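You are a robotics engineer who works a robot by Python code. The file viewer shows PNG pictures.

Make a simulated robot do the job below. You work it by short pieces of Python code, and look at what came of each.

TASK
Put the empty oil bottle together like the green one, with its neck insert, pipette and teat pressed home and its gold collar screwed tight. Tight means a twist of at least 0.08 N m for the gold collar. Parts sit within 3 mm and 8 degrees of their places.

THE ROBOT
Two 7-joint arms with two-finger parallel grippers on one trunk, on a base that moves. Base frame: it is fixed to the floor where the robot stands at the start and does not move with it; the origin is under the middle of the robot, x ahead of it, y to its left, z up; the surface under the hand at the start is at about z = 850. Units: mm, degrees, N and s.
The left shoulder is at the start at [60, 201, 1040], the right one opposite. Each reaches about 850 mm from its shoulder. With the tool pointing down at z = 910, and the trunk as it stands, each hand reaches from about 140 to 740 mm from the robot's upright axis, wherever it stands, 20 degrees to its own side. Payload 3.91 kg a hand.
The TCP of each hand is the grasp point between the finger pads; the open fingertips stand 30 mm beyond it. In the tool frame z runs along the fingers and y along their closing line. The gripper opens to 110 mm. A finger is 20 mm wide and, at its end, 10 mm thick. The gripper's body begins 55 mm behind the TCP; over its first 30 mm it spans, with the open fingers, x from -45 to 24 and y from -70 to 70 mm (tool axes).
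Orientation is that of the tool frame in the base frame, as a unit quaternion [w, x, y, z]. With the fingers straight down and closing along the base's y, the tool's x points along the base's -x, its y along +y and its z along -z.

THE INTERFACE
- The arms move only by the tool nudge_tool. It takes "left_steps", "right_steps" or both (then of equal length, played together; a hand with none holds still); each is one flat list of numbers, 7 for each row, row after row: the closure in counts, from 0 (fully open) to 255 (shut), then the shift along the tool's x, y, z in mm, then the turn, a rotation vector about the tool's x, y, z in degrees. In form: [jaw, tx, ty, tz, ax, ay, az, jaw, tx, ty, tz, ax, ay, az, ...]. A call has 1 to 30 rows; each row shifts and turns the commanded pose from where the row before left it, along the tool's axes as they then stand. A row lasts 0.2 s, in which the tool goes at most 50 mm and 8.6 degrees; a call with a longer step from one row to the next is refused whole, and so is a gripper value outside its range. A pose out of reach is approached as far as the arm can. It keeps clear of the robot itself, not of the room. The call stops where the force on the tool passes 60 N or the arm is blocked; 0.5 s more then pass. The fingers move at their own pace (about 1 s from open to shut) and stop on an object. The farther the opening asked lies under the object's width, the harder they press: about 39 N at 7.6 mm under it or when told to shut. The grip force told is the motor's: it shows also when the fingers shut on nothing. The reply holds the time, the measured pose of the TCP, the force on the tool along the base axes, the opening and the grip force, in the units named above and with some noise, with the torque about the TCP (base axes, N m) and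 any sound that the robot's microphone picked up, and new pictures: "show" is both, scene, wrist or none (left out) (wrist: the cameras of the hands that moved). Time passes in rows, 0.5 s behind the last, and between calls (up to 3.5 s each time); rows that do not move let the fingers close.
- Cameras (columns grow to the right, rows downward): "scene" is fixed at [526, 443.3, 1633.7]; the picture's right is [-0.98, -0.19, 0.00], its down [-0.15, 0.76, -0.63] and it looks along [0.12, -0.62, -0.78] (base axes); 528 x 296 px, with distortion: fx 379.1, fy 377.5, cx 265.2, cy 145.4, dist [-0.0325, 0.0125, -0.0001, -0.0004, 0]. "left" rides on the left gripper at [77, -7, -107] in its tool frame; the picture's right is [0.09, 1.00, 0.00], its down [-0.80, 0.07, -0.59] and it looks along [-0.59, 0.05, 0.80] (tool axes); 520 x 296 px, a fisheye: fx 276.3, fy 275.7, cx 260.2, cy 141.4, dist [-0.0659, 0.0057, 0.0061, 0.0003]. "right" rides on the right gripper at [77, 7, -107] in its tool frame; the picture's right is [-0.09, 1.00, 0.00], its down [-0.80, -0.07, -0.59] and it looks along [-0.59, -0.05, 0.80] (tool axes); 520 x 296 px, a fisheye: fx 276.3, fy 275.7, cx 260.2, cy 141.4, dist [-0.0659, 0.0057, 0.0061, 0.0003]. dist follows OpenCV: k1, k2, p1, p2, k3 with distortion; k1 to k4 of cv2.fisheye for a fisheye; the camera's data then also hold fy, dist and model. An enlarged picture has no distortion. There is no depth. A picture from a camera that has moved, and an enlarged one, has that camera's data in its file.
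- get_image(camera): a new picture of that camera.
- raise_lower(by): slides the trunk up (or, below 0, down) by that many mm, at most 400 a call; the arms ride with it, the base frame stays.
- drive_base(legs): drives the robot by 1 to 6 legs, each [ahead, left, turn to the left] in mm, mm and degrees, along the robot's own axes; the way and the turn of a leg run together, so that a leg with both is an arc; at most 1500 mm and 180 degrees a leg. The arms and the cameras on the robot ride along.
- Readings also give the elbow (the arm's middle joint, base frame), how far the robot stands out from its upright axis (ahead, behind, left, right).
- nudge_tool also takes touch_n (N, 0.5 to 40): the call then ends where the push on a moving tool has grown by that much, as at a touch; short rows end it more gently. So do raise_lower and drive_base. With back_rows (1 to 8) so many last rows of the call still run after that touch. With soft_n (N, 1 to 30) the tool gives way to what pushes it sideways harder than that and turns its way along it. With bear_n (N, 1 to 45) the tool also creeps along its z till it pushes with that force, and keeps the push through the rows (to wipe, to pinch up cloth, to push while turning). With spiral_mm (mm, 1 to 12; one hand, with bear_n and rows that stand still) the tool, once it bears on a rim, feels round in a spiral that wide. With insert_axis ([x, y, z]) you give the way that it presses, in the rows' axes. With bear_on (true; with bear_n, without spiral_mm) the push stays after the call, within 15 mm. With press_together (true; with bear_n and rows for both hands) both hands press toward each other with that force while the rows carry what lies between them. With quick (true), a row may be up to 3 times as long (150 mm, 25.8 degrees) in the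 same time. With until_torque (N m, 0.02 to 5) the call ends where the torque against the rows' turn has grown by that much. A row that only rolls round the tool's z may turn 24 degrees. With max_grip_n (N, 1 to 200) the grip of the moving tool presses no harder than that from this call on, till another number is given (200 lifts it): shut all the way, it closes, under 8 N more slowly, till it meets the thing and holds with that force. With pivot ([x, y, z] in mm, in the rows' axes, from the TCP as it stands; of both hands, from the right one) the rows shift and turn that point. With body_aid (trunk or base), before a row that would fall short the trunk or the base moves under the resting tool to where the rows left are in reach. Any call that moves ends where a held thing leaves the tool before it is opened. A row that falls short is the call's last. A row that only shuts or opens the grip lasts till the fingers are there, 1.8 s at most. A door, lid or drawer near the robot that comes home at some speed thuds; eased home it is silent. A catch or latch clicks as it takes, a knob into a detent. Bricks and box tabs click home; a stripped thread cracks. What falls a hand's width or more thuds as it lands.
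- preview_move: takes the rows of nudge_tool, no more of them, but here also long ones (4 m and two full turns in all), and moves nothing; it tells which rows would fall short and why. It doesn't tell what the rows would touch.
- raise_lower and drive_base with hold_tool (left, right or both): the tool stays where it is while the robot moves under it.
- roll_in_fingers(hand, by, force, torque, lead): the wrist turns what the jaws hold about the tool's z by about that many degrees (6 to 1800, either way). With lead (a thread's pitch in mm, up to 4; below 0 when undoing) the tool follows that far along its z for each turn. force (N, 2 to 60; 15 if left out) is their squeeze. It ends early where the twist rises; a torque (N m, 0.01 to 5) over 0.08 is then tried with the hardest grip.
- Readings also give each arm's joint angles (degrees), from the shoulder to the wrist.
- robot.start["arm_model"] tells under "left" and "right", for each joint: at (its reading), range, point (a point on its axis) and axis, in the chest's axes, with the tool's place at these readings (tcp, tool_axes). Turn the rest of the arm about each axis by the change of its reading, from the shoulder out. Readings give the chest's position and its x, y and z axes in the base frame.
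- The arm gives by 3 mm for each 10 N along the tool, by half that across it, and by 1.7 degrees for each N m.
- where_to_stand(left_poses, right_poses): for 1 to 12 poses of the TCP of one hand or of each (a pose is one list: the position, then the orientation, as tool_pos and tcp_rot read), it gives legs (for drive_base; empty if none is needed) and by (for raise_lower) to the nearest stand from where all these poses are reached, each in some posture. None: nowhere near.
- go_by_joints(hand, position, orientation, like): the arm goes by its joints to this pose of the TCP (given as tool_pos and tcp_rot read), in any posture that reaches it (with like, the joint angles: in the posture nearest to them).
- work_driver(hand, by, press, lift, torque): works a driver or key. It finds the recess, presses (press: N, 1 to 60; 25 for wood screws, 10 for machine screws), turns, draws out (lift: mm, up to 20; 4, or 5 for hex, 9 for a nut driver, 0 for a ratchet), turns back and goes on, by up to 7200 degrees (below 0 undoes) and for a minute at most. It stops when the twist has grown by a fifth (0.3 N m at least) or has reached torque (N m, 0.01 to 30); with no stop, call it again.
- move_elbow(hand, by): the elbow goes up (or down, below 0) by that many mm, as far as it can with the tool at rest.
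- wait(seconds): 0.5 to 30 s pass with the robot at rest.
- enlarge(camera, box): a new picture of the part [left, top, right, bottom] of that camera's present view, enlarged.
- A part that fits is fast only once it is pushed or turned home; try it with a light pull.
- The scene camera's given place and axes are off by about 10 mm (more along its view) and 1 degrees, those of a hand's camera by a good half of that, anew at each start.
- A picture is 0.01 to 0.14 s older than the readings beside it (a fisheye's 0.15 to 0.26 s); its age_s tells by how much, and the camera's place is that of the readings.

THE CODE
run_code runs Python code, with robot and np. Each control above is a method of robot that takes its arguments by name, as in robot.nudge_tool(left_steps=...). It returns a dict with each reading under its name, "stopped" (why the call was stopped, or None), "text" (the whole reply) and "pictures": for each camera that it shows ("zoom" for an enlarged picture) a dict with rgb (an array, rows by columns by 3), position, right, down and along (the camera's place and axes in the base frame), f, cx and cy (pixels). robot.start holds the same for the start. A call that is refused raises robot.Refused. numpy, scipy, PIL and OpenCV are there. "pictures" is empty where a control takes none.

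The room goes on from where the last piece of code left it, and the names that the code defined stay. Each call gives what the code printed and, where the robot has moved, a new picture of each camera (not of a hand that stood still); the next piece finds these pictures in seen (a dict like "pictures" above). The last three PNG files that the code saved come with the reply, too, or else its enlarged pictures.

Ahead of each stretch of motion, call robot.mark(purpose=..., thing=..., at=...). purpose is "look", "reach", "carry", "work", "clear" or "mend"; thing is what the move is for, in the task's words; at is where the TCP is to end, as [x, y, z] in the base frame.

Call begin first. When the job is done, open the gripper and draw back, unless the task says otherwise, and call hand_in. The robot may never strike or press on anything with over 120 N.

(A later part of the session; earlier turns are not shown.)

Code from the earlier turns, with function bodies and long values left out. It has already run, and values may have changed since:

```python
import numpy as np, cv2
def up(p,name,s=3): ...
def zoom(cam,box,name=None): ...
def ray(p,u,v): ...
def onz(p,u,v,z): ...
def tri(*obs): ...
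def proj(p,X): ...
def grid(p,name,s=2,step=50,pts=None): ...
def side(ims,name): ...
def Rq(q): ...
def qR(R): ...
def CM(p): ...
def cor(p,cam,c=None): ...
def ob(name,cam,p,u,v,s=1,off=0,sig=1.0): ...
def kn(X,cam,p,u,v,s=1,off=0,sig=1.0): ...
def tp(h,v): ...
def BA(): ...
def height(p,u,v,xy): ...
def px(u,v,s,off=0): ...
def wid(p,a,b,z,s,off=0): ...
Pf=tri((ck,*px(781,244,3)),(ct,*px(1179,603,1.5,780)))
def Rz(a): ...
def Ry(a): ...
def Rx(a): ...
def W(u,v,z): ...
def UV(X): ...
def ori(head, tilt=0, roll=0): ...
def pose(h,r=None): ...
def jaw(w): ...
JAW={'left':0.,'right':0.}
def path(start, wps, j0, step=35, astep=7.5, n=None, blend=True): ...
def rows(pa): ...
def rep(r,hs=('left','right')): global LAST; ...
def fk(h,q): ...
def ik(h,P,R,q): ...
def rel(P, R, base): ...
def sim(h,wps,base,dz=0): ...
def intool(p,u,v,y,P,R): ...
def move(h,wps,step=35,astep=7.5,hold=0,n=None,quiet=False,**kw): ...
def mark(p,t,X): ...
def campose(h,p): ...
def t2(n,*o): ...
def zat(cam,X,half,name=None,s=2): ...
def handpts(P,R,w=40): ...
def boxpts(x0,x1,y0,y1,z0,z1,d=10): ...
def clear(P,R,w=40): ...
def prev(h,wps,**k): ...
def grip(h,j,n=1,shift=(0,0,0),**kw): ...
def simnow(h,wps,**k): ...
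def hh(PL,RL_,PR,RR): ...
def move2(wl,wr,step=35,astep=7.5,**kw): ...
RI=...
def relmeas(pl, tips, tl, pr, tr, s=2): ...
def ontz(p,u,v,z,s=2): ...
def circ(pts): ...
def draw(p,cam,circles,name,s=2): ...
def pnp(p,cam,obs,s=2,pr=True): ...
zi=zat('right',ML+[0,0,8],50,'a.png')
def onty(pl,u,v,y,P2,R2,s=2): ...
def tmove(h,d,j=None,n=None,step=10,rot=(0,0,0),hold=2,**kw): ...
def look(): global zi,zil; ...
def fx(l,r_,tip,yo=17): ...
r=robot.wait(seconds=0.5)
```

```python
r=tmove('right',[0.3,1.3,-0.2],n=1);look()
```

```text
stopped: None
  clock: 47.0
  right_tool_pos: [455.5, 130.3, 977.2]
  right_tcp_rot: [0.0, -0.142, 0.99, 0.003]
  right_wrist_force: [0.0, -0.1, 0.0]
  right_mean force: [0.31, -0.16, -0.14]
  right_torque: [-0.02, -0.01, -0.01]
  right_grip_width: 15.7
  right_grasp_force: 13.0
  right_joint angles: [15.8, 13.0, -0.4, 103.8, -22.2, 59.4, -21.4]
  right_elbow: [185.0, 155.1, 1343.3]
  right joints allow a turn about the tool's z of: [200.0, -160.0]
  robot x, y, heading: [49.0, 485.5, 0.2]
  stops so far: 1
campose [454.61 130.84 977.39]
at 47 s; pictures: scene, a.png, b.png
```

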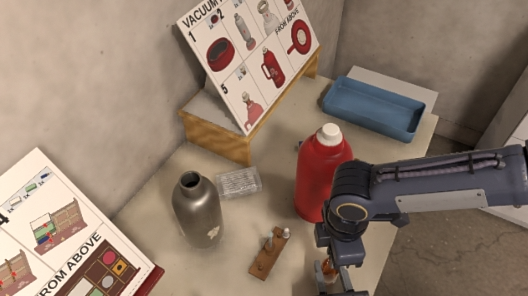

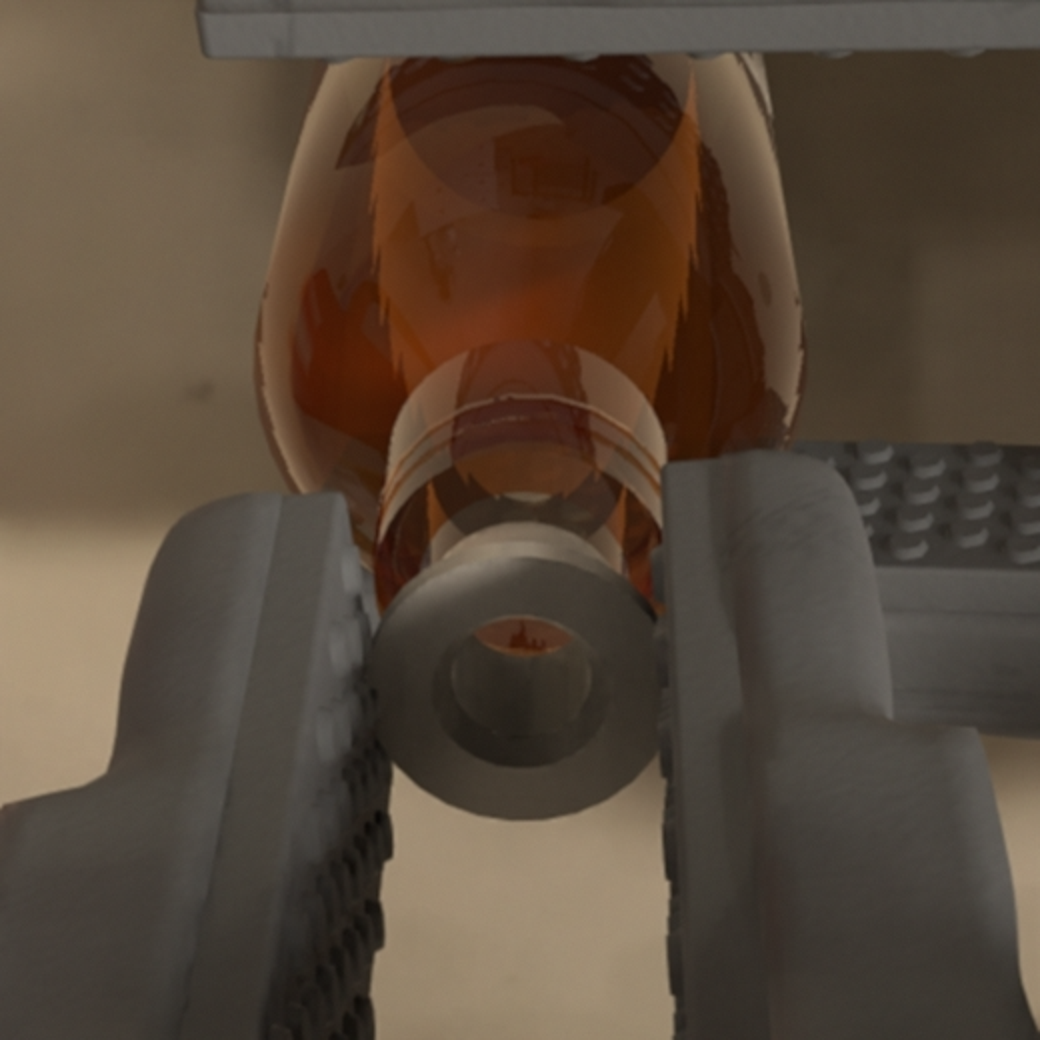

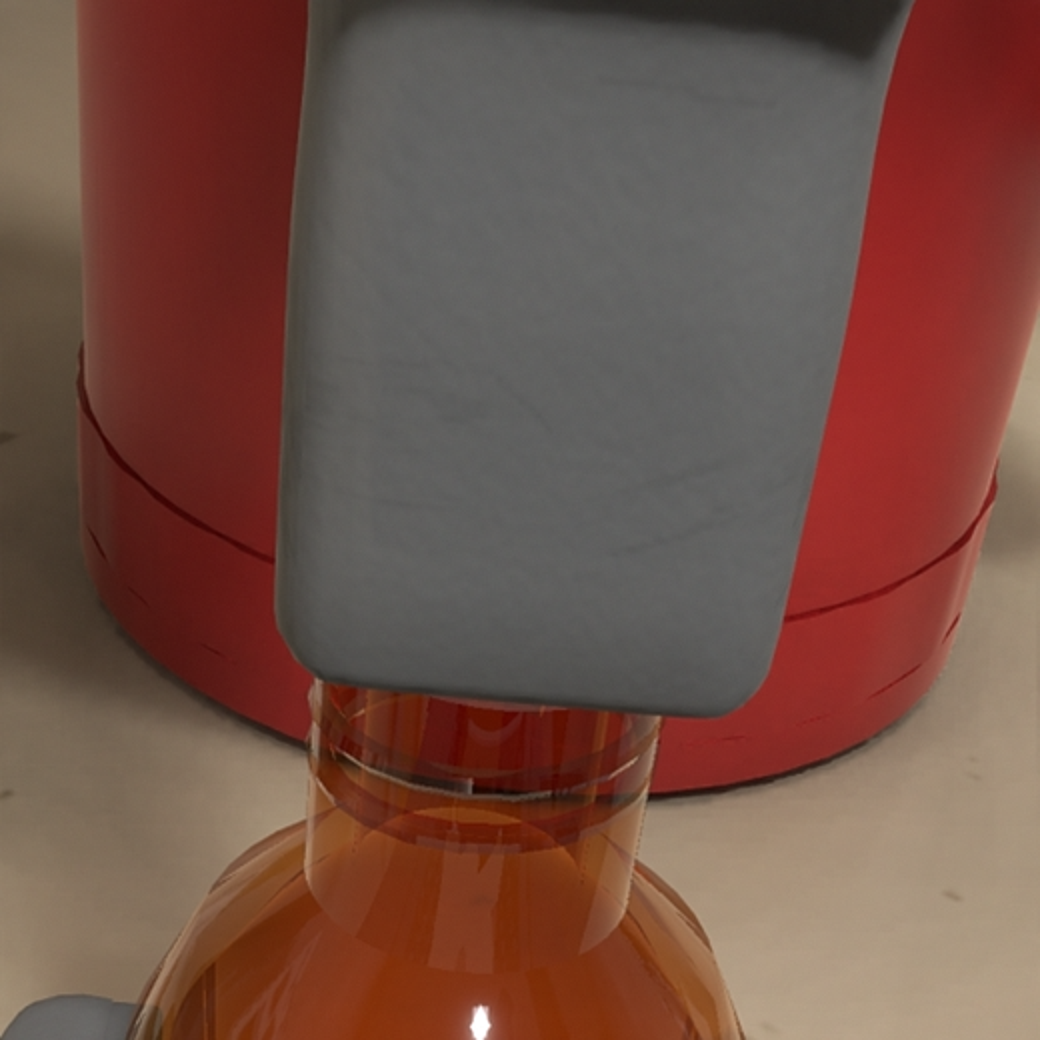

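```python
PM_read=pose('right')[0].copy();PM_cam=campose('right',zi)[0].copy()
r=robot.nudge_tool(right_steps=[255,0,0,0,0,0,0]*5,bear_n=11,spiral_mm=2);rep(r)
r=robot.wait(seconds=0.5);rep(r);look()
```

```text
stopped: None
  clock: 64.1
  left_tool_pos: [451.6, 141.0, 897.0]
  left_tcp_rot: [0.382, 0.621, -0.468, 0.5]
  left_wrist_force: [1.8, 0.1, 0.1]
  left_mean force: [1.08, -0.05, -0.01]
  left_torque: [-0.11, 0.12, -0.01]
  left_grip_width: 35.6
  left_grasp_force: 39.5
  left_joint angles: [-37.5, 76.4, 11.8, 88.2, 147.7, 39.5, -7.6]
  left_elbow: [369.7, 531.7, 1185.9]
  right_tool_pos: [456.3, 131.2, 972.4]
  right_tcp_rot: [-0.001, -0.139, 0.99, 0.001]
  right_wrist_force: [-3.9, -3.0, 9.2]
  right_mean force: [-1.29, -0.08, 7.79]
  right_torque: [-0.05, 0.09, 0.01]
  right_grip_width: 15.7
  right_grasp_force: 13.5
  right_joint angles: [15.2, 13.8, -1.2, 103.9, -22.3, 58.6, -20.9]
  right_elbow: [190.0, 156.0, 1341.9]
  right joints allow a turn about the tool's z of: [200.0, -160.0]
  the right tool went since the first touch: [0.7, 0.3, 0.1]
  robot x, y, heading: [49.0, 485.4, 0.2]
  stops so far: 1
stopped: None
  clock: 64.6
  left_tool_pos: [451.6, 141.0, 896.9]
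  left_tcp_rot: [0.381, 0.621, -0.467, 0.5]
  left_wrist_force: [2.0, 0.9, 0.5]
  left_mean force: [1.89, 0.35, -0.22]
  left_torque: [-0.12, 0.12, -0.03]
  left_grip_width: 35.6
  left_grasp_force: 38.7
  left_joint angles: [-37.5, 76.5, 11.8, 88.2, 147.7, 39.6, -7.6]
  left_elbow: [369.7, 531.7, 1185.9]
  right_tool_pos: [456.3, 131.3, 972.3]
  right_tcp_rot: [-0.002, -0.139, 0.99, 0.0]
  right_wrist_force: [-4.1, -2.2, 8.1]
  right_mean force: [-3.97, -2.01, 8.93]
  right_torque: [-0.08, 0.1, 0.02]
  right_grip_width: 15.7
  right_grasp_force: 12.3
  right_joint angles: [15.2, 13.8, -1.2, 103.9, -22.4, 58.6, -20.8]
  right_elbow: [190.0, 156.0, 1341.9]
  robot x, y, heading: [49.0, 485.5, 0.2]
  stops so far: 1
campose [455.22 130.57 970.99]
at 65 s; pictures: scene, right, a.png, b.png
```

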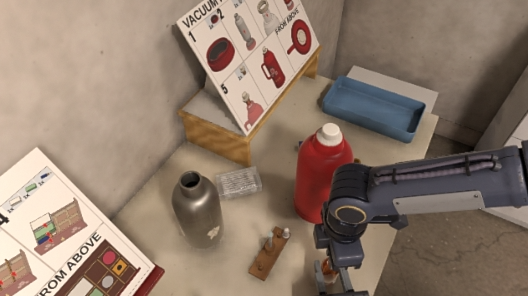

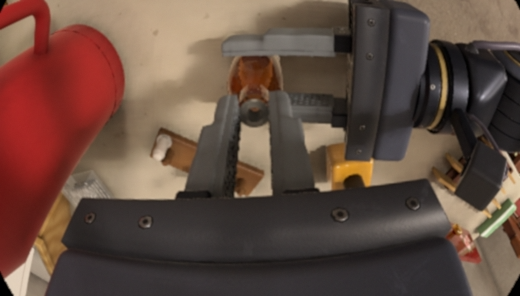

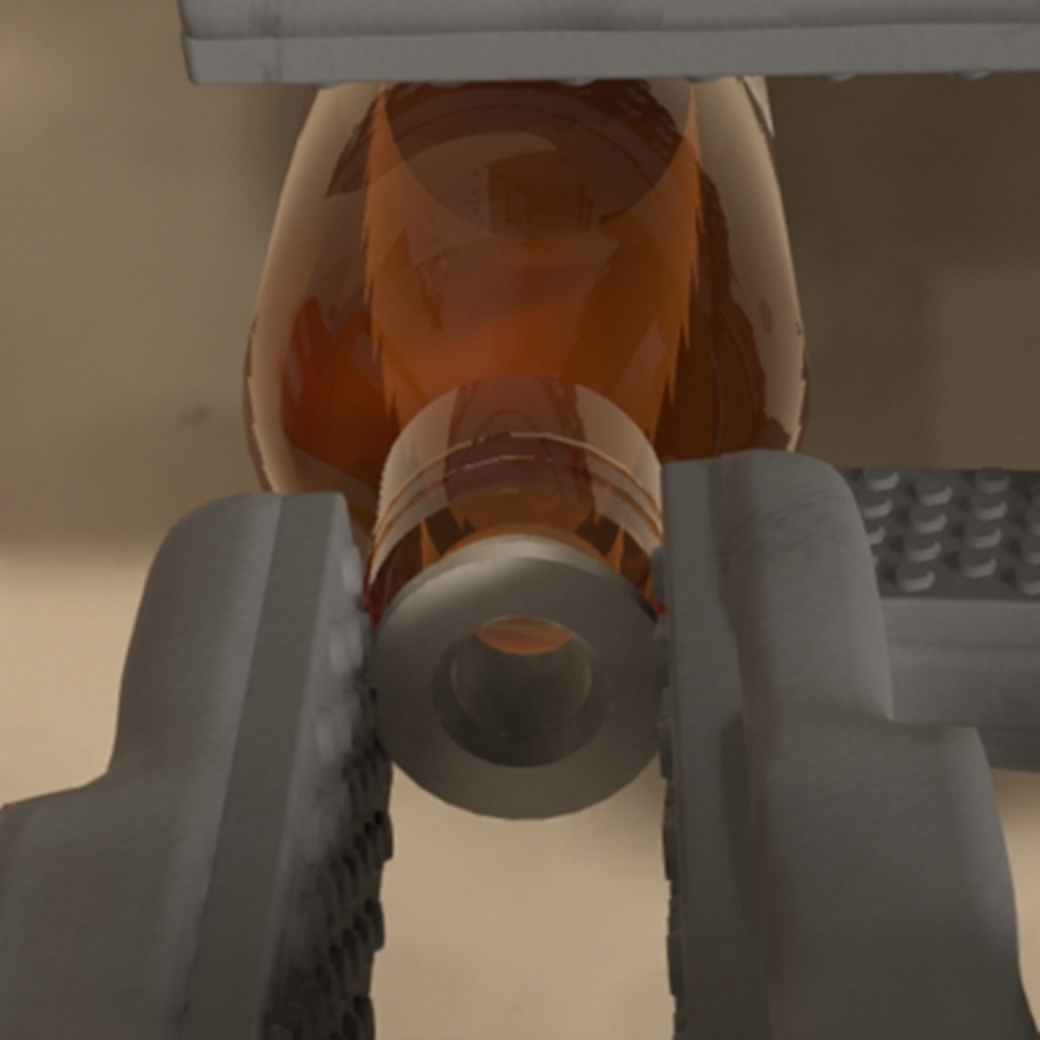

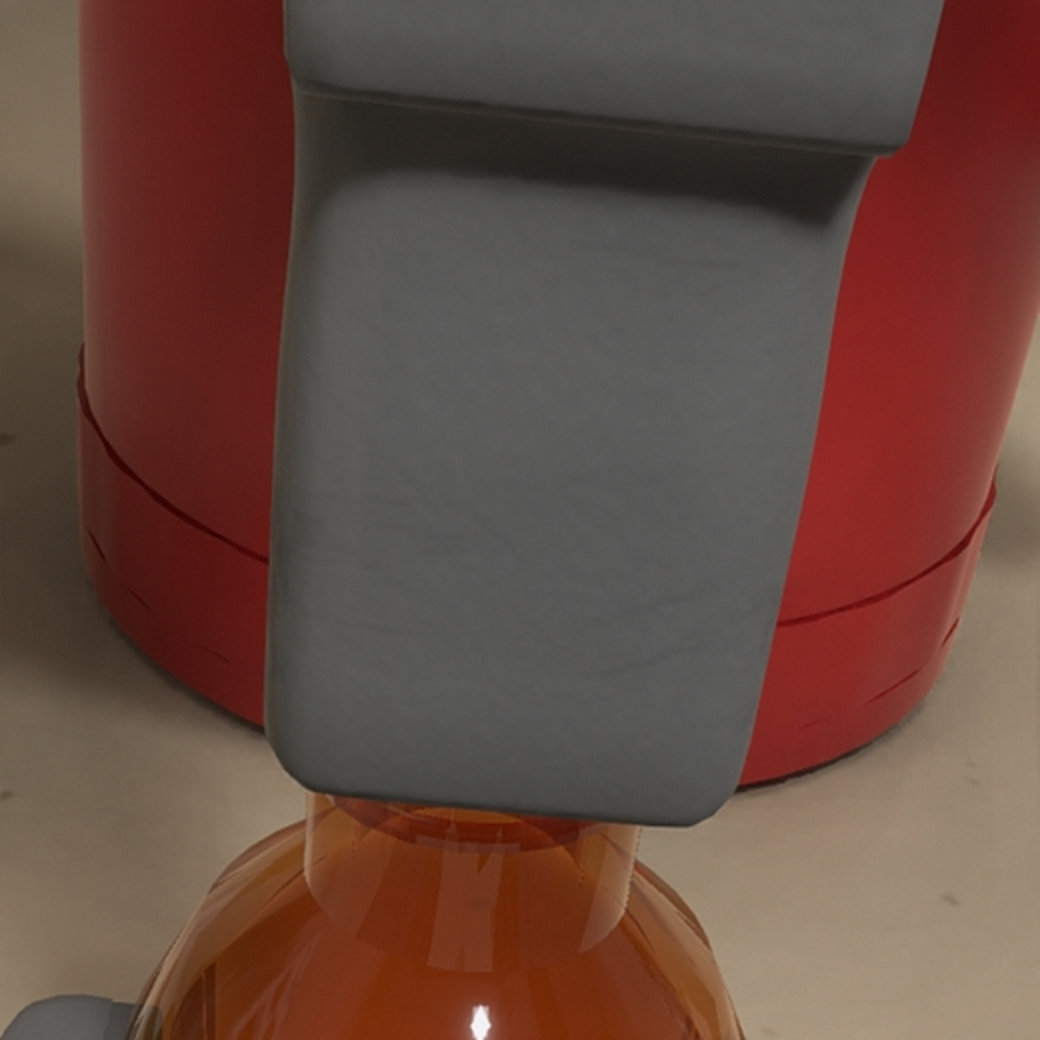

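```python
j=int(jaw(23))
r=robot.nudge_tool(right_steps=[255,0.5,0,-2.2,0,0,0, j,0,0,0,0,0,0, j,0,0,-5,0,0,0, j,0,0,-6,0,0,0, j,0,0,0,0,0,0, j,0,0,0,0,0,0]);JAW['right']=j;rep(r,('right',));look()
```

```text
stopped: None
  clock: 66.3
  right_tool_pos: [455.5, 133.2, 982.5]
  right_tcp_rot: [-0.002, -0.14, 0.99, 0.001]
  right_wrist_force: [0.0, 0.1, -0.4]
  right_mean force: [-0.02, -0.03, 0.09]
  right_torque: [-0.04, -0.01, -0.02]
  right_grip_width: 22.7
  right_grasp_force: 0.1
  right_joint angles: [14.7, 12.6, -0.8, 103.5, -22.1, 60.3, -21.0]
  right_elbow: [184.8, 156.1, 1343.0]
  right joints allow a turn about the tool's z of: [200.0, -160.0]
  robot x, y, heading: [49.0, 485.5, 0.2]
  stops so far: 1
campose [455.64 133.81 981.54]
at 66 s; pictures: scene, right, a.png, b.png
```

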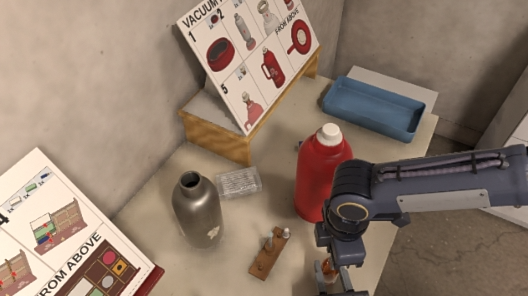

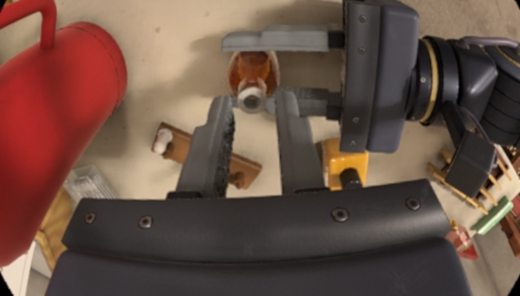

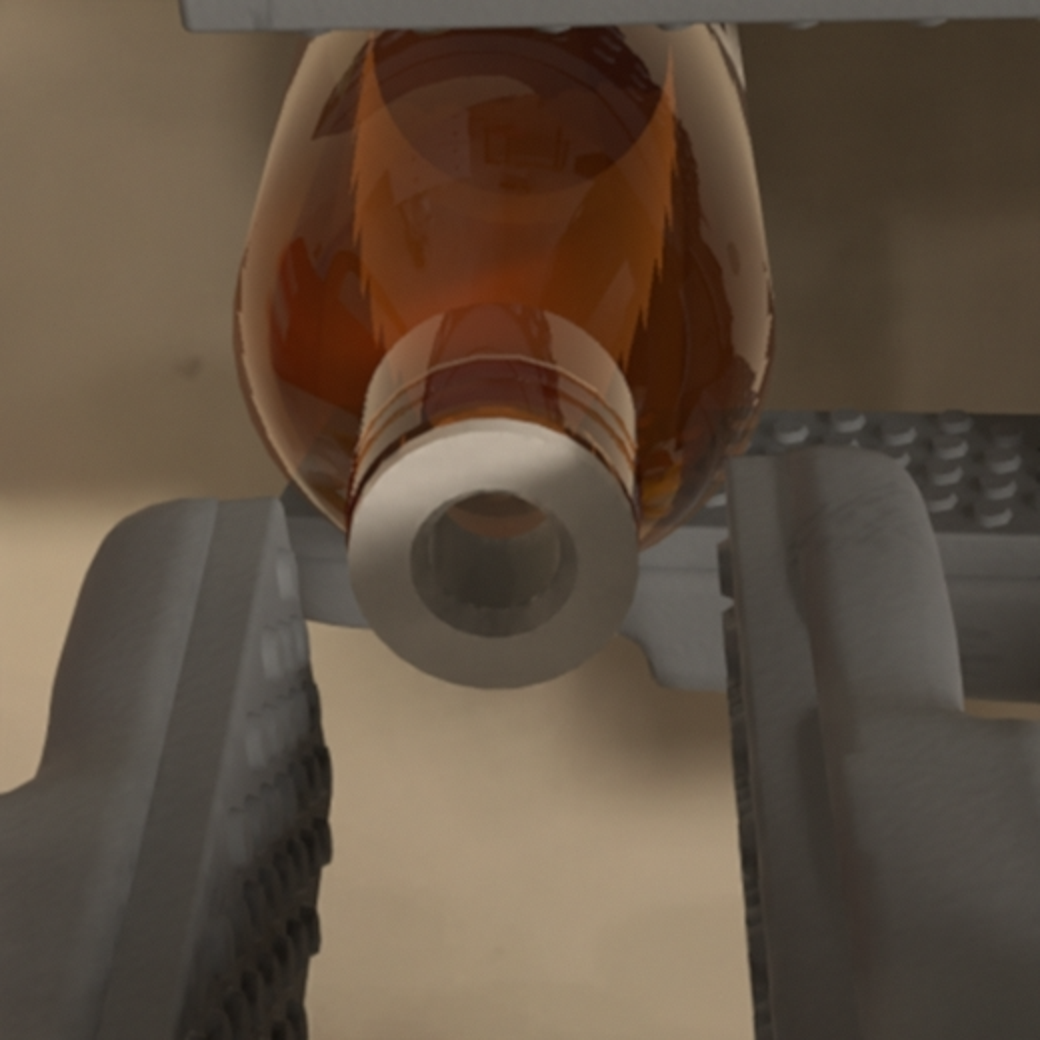

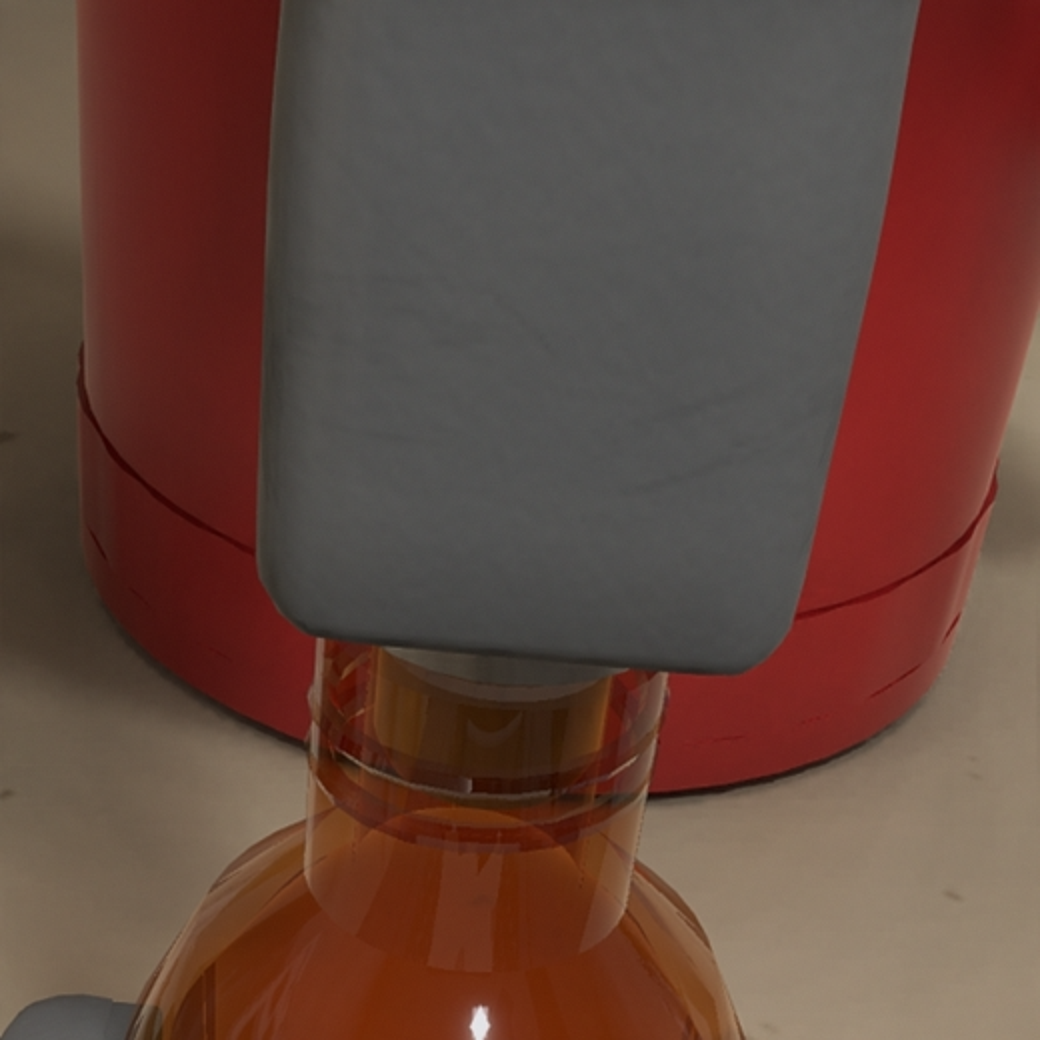

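```python
r=robot.nudge_tool(right_steps=[255,0,0,0,0,0,0, 255,-0.3,-1.8,2,0,0,0]);JAW['right']=255;rep(r,('right',))
assert r['right_grip_width']<3
r=robot.nudge_tool(right_steps=[255,0,0,1,0,0,0]*22,touch_n=30);rep(r)
look()
```

```text
stopped: None
  clock: 68.3
  right_tool_pos: [455.6, 132.9, 980.0]
  right_tcp_rot: [0.0, -0.14, 0.99, 0.002]
  right_wrist_force: [-0.1, 0.4, -0.5]
  right_torque: [0.02, 0.01, 0.0]
  right_grip_width: 0.2
  right_grasp_force: 8.6
  right_joint angles: [14.9, 12.9, -0.9, 103.5, -22.0, 59.8, -21.2]
  right_elbow: [186.7, 160.0, 1341.9]
  right joints allow a turn about the tool's z of: [200.0, -160.0]
  robot x, y, heading: [49.0, 485.5, 0.2]
  stops so far: 1
stopped: stopped in row 19 (right hand): the force on the tool changed by as much as was asked; the commanded pose now lies on the row's line, as far along as the tool got
  clock: 72.7
  left_tool_pos: [453.2, 140.5, 896.8]
  left_tcp_rot: [0.38, 0.619, -0.47, 0.501]
  left_wrist_force: [-2.4, 1.1, 1.5]
  left_torque: [-0.07, -0.09, -0.01]
  left_grip_width: 35.6
  left_grasp_force: 38.9
  left_joint angles: [-37.7, 76.5, 11.6, 88.1, 147.8, 39.6, -7.9]
  left_elbow: [372.1, 528.3, 1184.0]
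  right_tool_pos: [458.5, 129.2, 973.8]
  right_tcp_rot: [0.001, -0.14, 0.99, 0.001]
  right_wrist_force: [2.0, -1.3, 2.8]
  right_torque: [-0.04, -0.04, 0.02]
  right_grip_width: 0.2
  right_grasp_force: 9.3
  right_joint angles: [15.2, 13.8, -1.2, 103.4, -22.1, 58.7, -21.4]
  right_elbow: [187.7, 157.4, 1342.4]
  right joints allow a turn about the tool's z of: [200.0, -160.0]
  robot x, y, heading: [49.1, 485.5, 0.2]
  heard: snap
  stops so far: 1
  stopped in row 19 (right hand): the force on the tool changed by as much as was asked; the commanded pose now lies on the row's line, as far along as the tool got
campose [458.82 129.78 973.38]
at 73 s; pictures: scene, right, a.png, b.png
```

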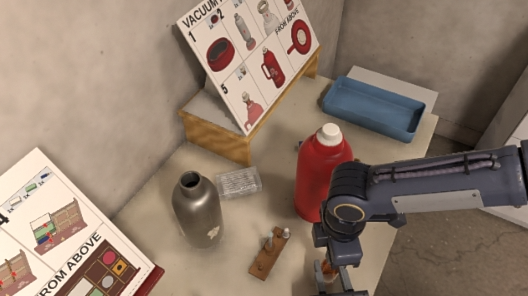

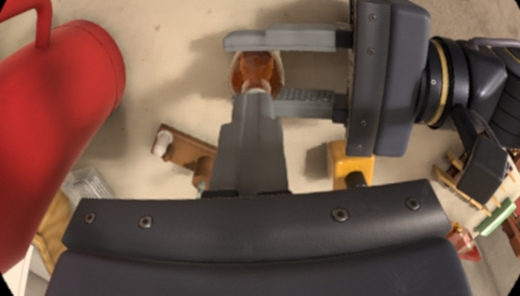

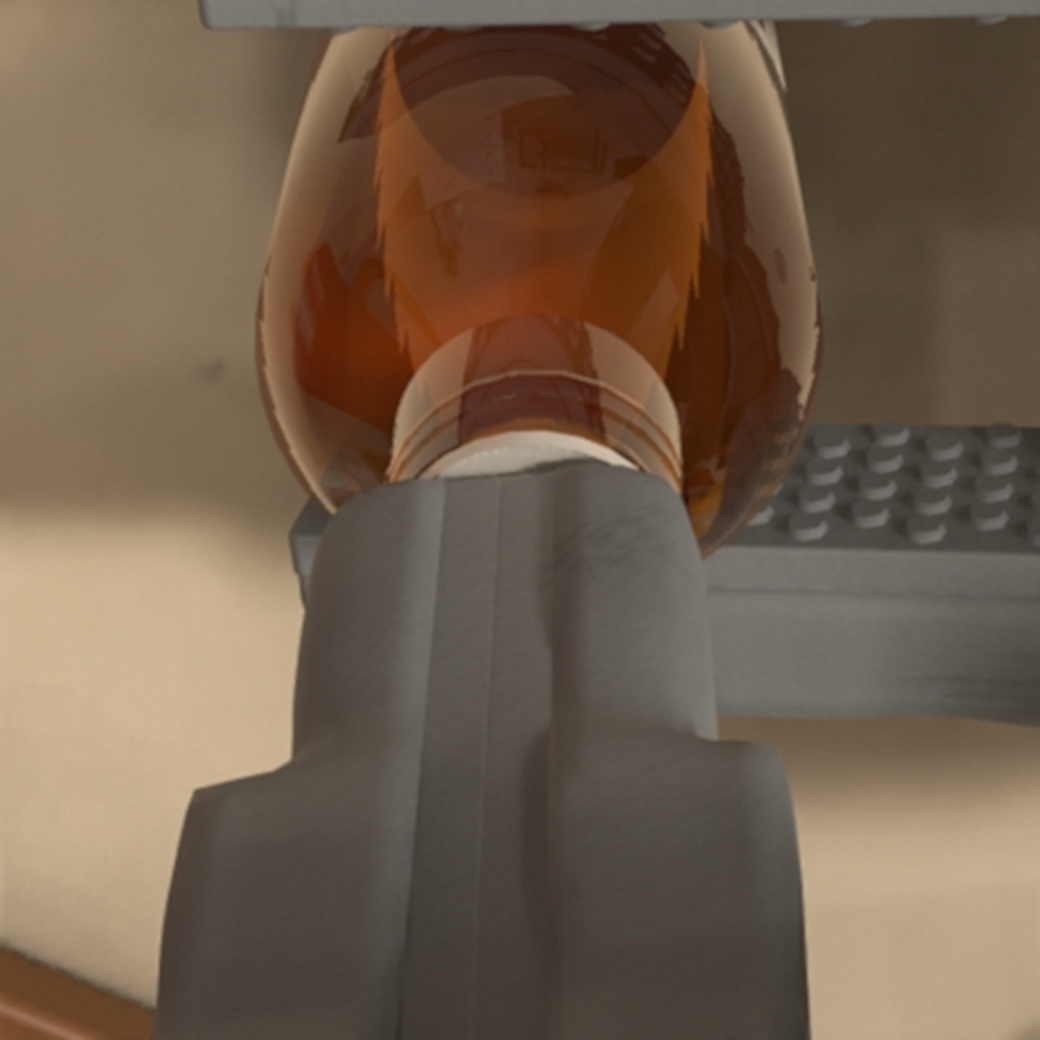

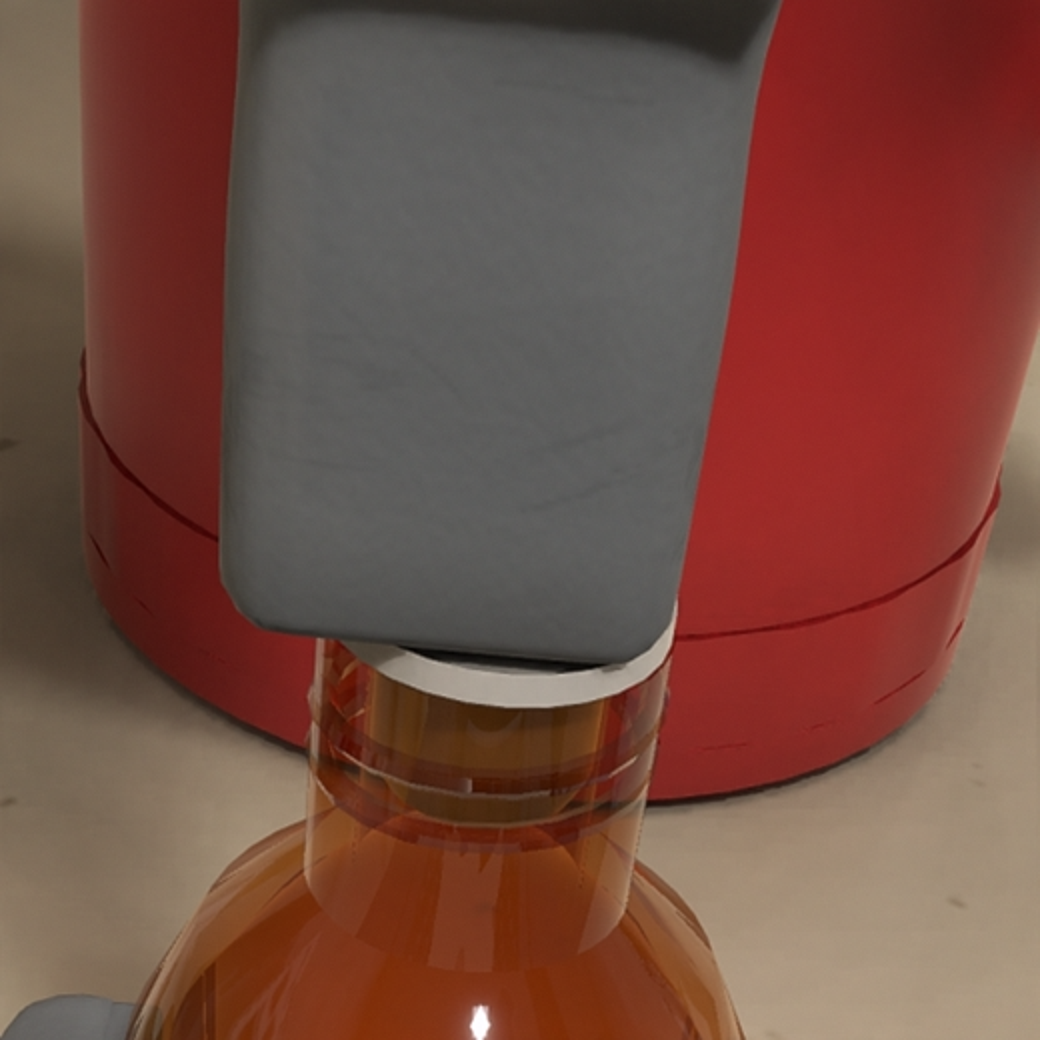

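```python
P,R=pose('right');GP=np.array([582.6,98.3,974.])
mark('reach','pipette',GP);print(clear(GP,RI,20))
r=move('right',[(P+[3,0,20],RI,jaw(8)),(GP+[-20,5,28],RI,jaw(20)),(GP+[0,0,15],RI,jaw(20))],step=24,hold=2)
zi=zat('right',Pf[0],50,'a.png');zil=zoom('left',[60,0,170,70]);up(zil,'b.png',2);print(campose('right',zi)[0])
zsc=zat('scene',Pf[0],25);up(zsc,'c.png',2)
```

```text
{'steel': 58, 'flask': 57, 'pip': 4, 'perf': 116, 'green': 123, 'wall': 301, 'table': 93, 'card': 175}
stopped: None
  clock: 74.6
  right_tool_pos: [582.4, 101.6, 987.4]
  right_tcp_rot: [-0.001, -0.14, 0.99, 0.002]
  right_wrist_force: [0.7, 0.5, 0.3]
  right_mean force: [0.46, -0.1, 0.16]
  right_torque: [0.0, 0.0, -0.01]
  right_grip_width: 17.9
  right_grasp_force: 0.1
  right_joint angles: [14.4, 32.3, -0.5, 71.9, -20.1, 71.6, -25.1]
  right_elbow: [289.2, 146.4, 1292.0]
  right joints allow a turn about the tool's z of: [240.0, -160.0]
  robot x, y, heading: [49.0, 485.5, 0.2]
  stops so far: 1
  uv [517.69 285.49 987.4 ] err [-0.2  3.3 -1.6] ang [0.21 0.15 0.08]
[581.87  99.97 987.12]
at 75 s; pictures: scene, right, a.png, b.png, c.png
```

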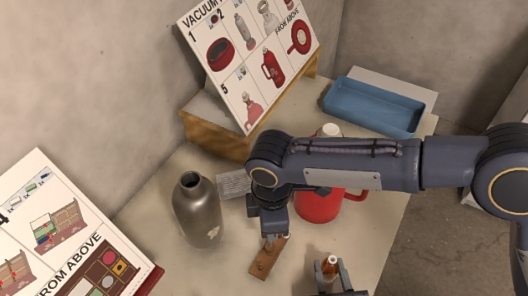

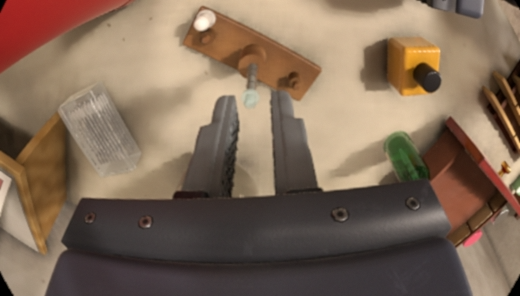

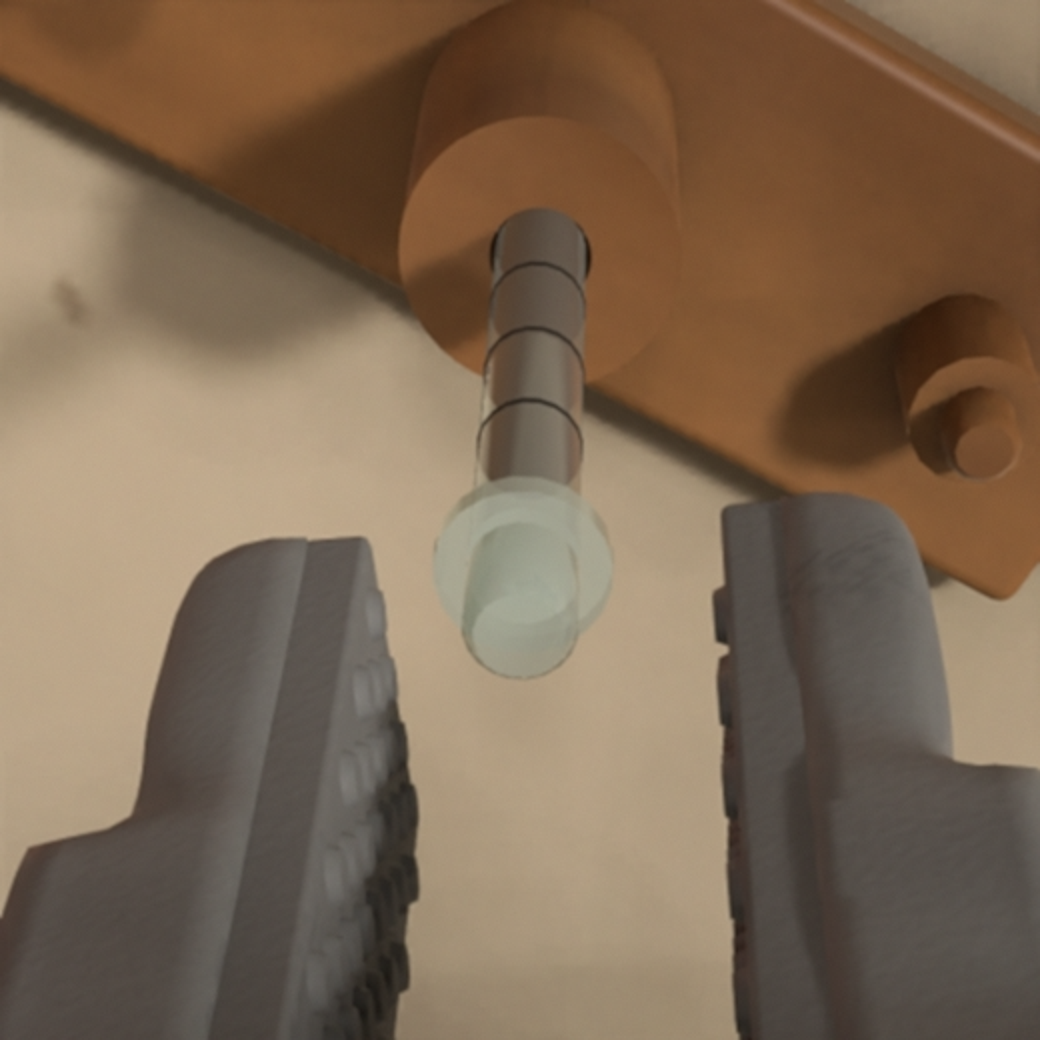

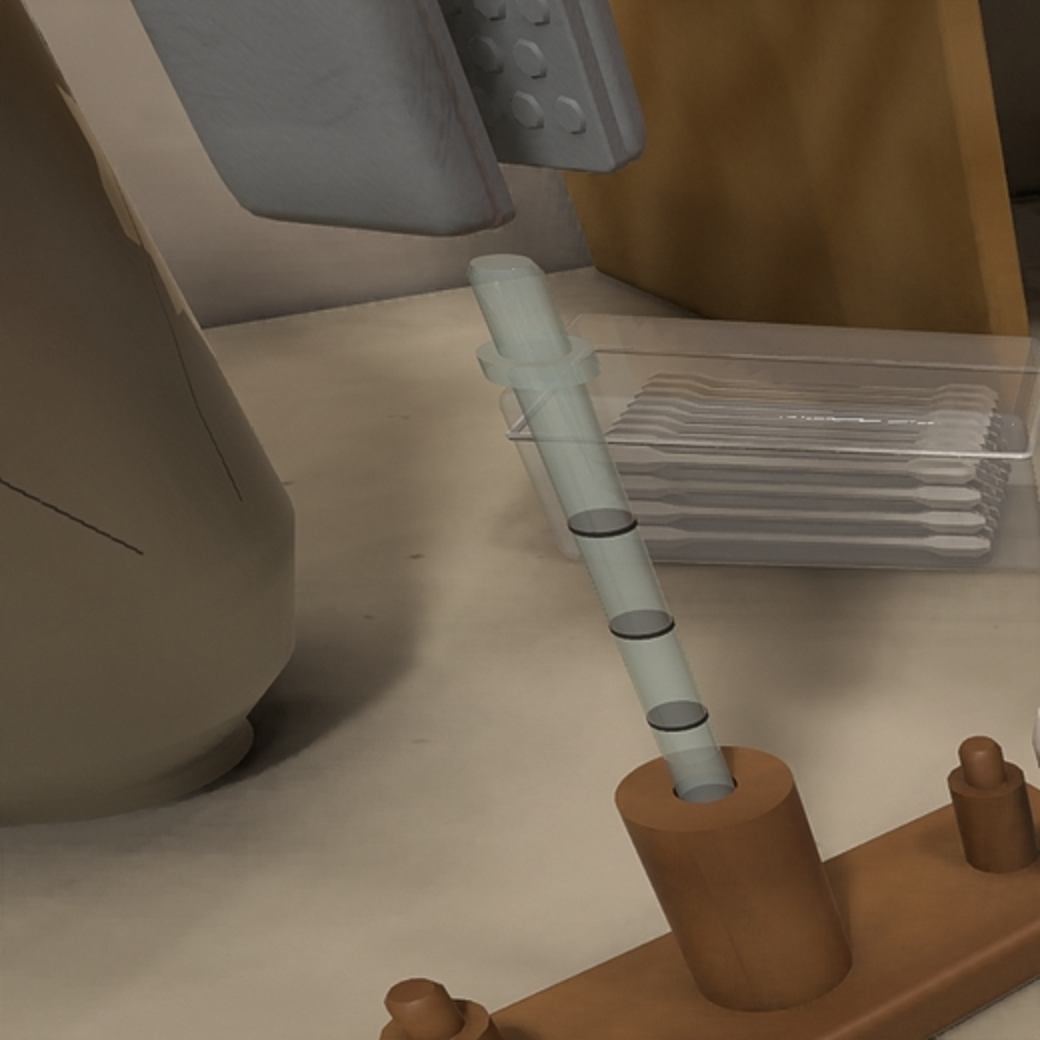

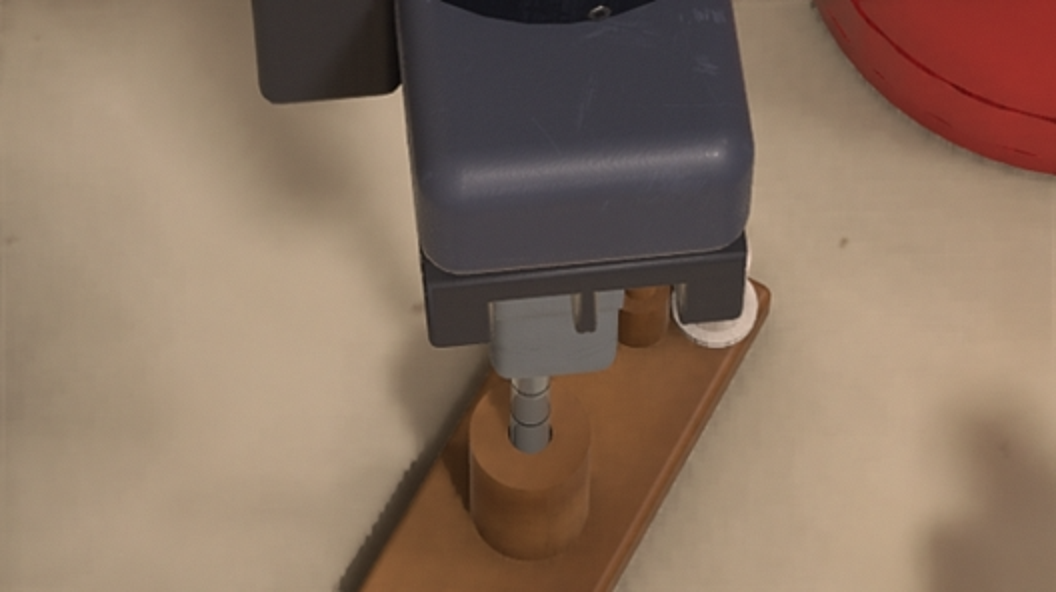

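```python
w=17.9/2+.4;tips=[([9.7,-w,30],614,174),([9.7,w,30],517,217)]
ttop,_=relmeas(zil,tips,(501,262),zi,(519,631))
tfl,_=relmeas(zil,tips,(535,351),zi,(523,572))
tm1,_=relmeas(zil,tips,(603,523),zi,(530,447))
thold,_=relmeas(zil,tips,(704,788),zi,(541,252))
print('stub',tfl[2]-ttop[2],'tilt',np.degrees((thold-tfl)[:2]/(thold-tfl)[2]))
d=[tfl[0],tfl[1],tfl[2]-30-1.3];print(d)
r=tmove('right',d,j=jaw(15),step=5)
zi=zat('right',Pf[0],50,'a.png');zil=zoom('left',[60,0,170,70]);up(zil,'b.png',2);print(campose('right',zi)[0])
```

```text
d [-0.57  0.98  0.3 ] target in tool [-1.14 -2.9  37.22] left-frame [583.14  98.57 950.2 ] res [-1.16 -0.21  0.24  0.12  0.6   0.03  0.2   0.37] cam-read [-0.53 -1.63 -0.28]
d [-0.33  0.62  0.21] target in tool [-1.45 -2.96 45.31] left-frame [583.68  98.27 942.01] res [-0.86 -0.16  0.65  0.13  0.09  0.    0.03  0.06] cam-read [-0.53 -1.63 -0.28]
d [-0.34  0.6   0.2 ] target in tool [-1.38 -2.99 62.93] left-frame [583.58  98.24 924.38] res [-0.78 -0.16  0.74  0.13 -0.03 -0.   -0.01 -0.02] cam-read [-0.53 -1.63 -0.28]
d [ 0.59 -0.15 -0.05] target in tool [-1.35 -3.03 97.42] left-frame [584.44  97.54 889.64] res [-1.26 -0.11  0.4   0.1   0.74  0.01  0.21  0.42] cam-read [-0.53 -1.63 -0.28]
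stub 8.09415917398033 tilt [ 0.12 -0.08]
[np.float64(-1.4546649159822627), np.float64(-2.9576152791443526), np.float64(14.011819330920996)]
stopped: None
  clock: 75.6
  right_tool_pos: [583.3, 96.7, 974.0]
  right_tcp_rot: [-0.001, -0.14, 0.99, 0.002]
  right_wrist_force: [-0.7, -0.8, -0.4]
  right_mean force: [0.4, 0.13, 0.32]
  right_torque: [-0.01, 0.01, 0.0]
  right_grip_width: 15.1
  right_grasp_force: 0.1
  right_joint angles: [15.2, 33.5, -0.7, 72.2, -20.1, 70.0, -25.5]
  right_elbow: [293.0, 143.0, 1284.4]
  right joints allow a turn about the tool's z of: [240.0, -160.0]
  robot x, y, heading: [49.0, 485.5, 0.2]
  stops so far: 1
[581.8   96.38 973.29]
at 76 s; pictures: scene, right, a.png, b.png
```

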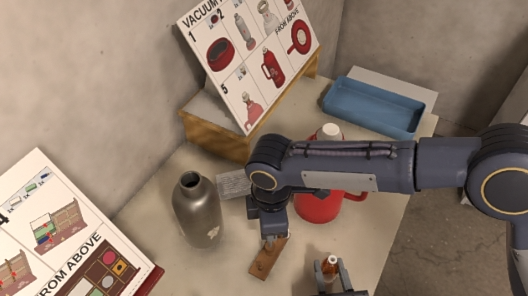

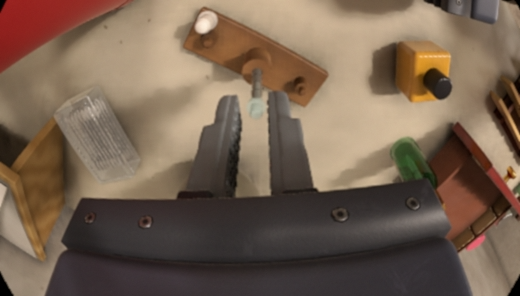

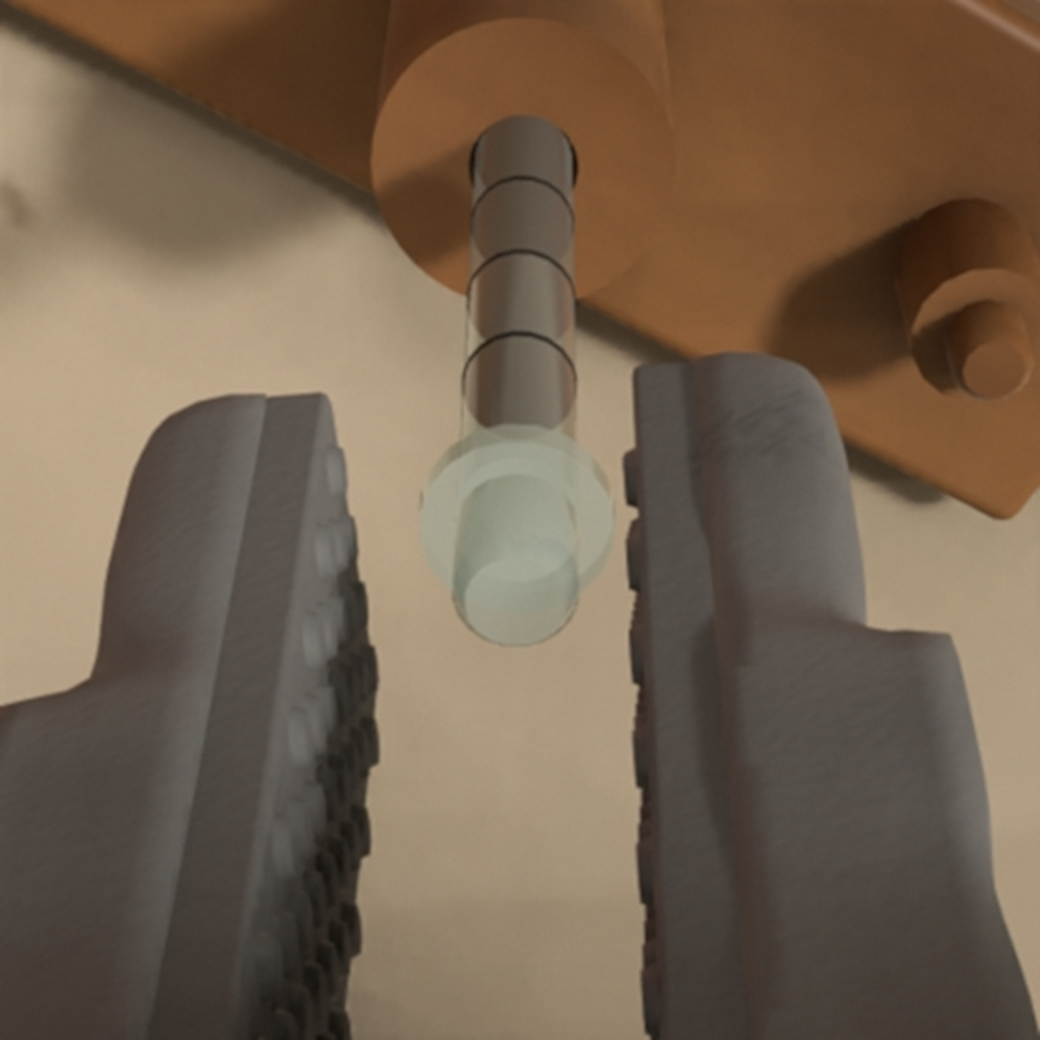

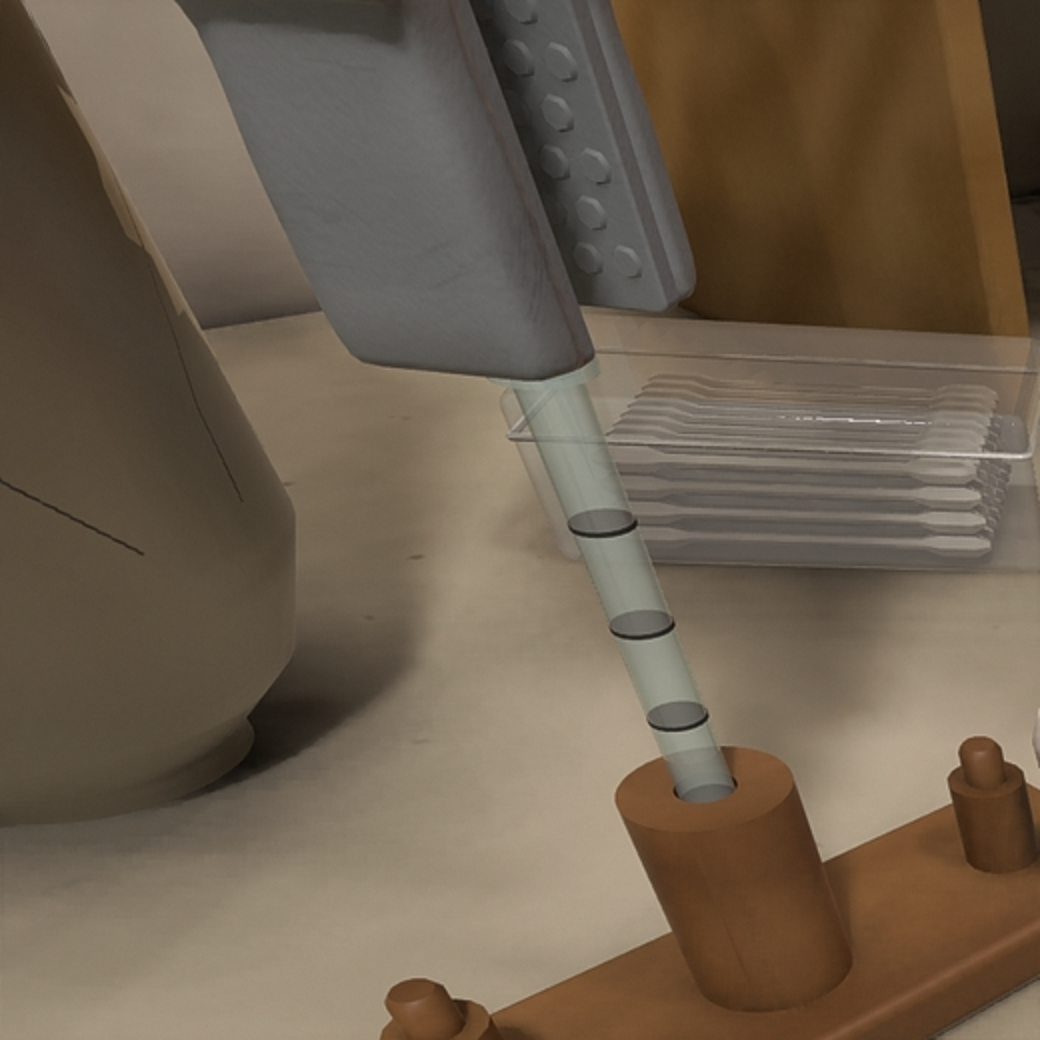

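```python
w=15.1/2+.4;tips=[([9.7,-w,30],666,312),([9.7,w,30],596,357)]
tfl,_=relmeas(zil,tips,(535,351),zi,(516,521))
assert 30.3<tfl[2]<33.5
r=robot.nudge_tool(right_steps=[int(round(JAW['right'])),float(tfl[0])*.7,float(tfl[1]),max(0,float(tfl[2])-31.5),0,0,0, 255,0,0,0,0,0,0, 255,0,0,0,0,0,0, 255,0,0,0,0,0,0],max_grip_n=14);JAW['right']=255;rep(r,('right',))
zi=zat('right',Pf[0],50,'a.png');zil=zoom('left',[60,0,170,70]);up(zil,'b.png',2);print(campose('right',zi)[0])
```

```text
d [0.41 1.59 1.44] target in tool [-0.75  0.8  32.38] left-frame [582.64  99.07 942.35] res [-0.78  0.07 -0.17 -0.15  0.65  0.06  0.19  0.38] cam-read [-1.5  -0.32 -0.71]
stopped: None
  clock: 77.4
  right_tool_pos: [584.5, 97.4, 973.4]
  right_tcp_rot: [-0.003, -0.14, 0.99, 0.001]
  right_wrist_force: [-0.1, 0.5, 0.3]
  right_mean force: [0.09, -0.25, 0.14]
  right_torque: [0.01, 0.03, 0.0]
  right_grip_width: 5.9
  right_grasp_force: 16.5
  right_joint angles: [15.1, 33.6, -0.8, 72.3, -20.2, 69.9, -25.3]
  right_elbow: [292.4, 147.4, 1289.2]
  right joints allow a turn about the tool's z of: [240.0, -160.0]
  robot x, y, heading: [49.0, 485.5, 0.2]
  stops so far: 1
[582.56  97.61 972.62]
at 77 s; pictures: scene, right, a.png, b.png
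```

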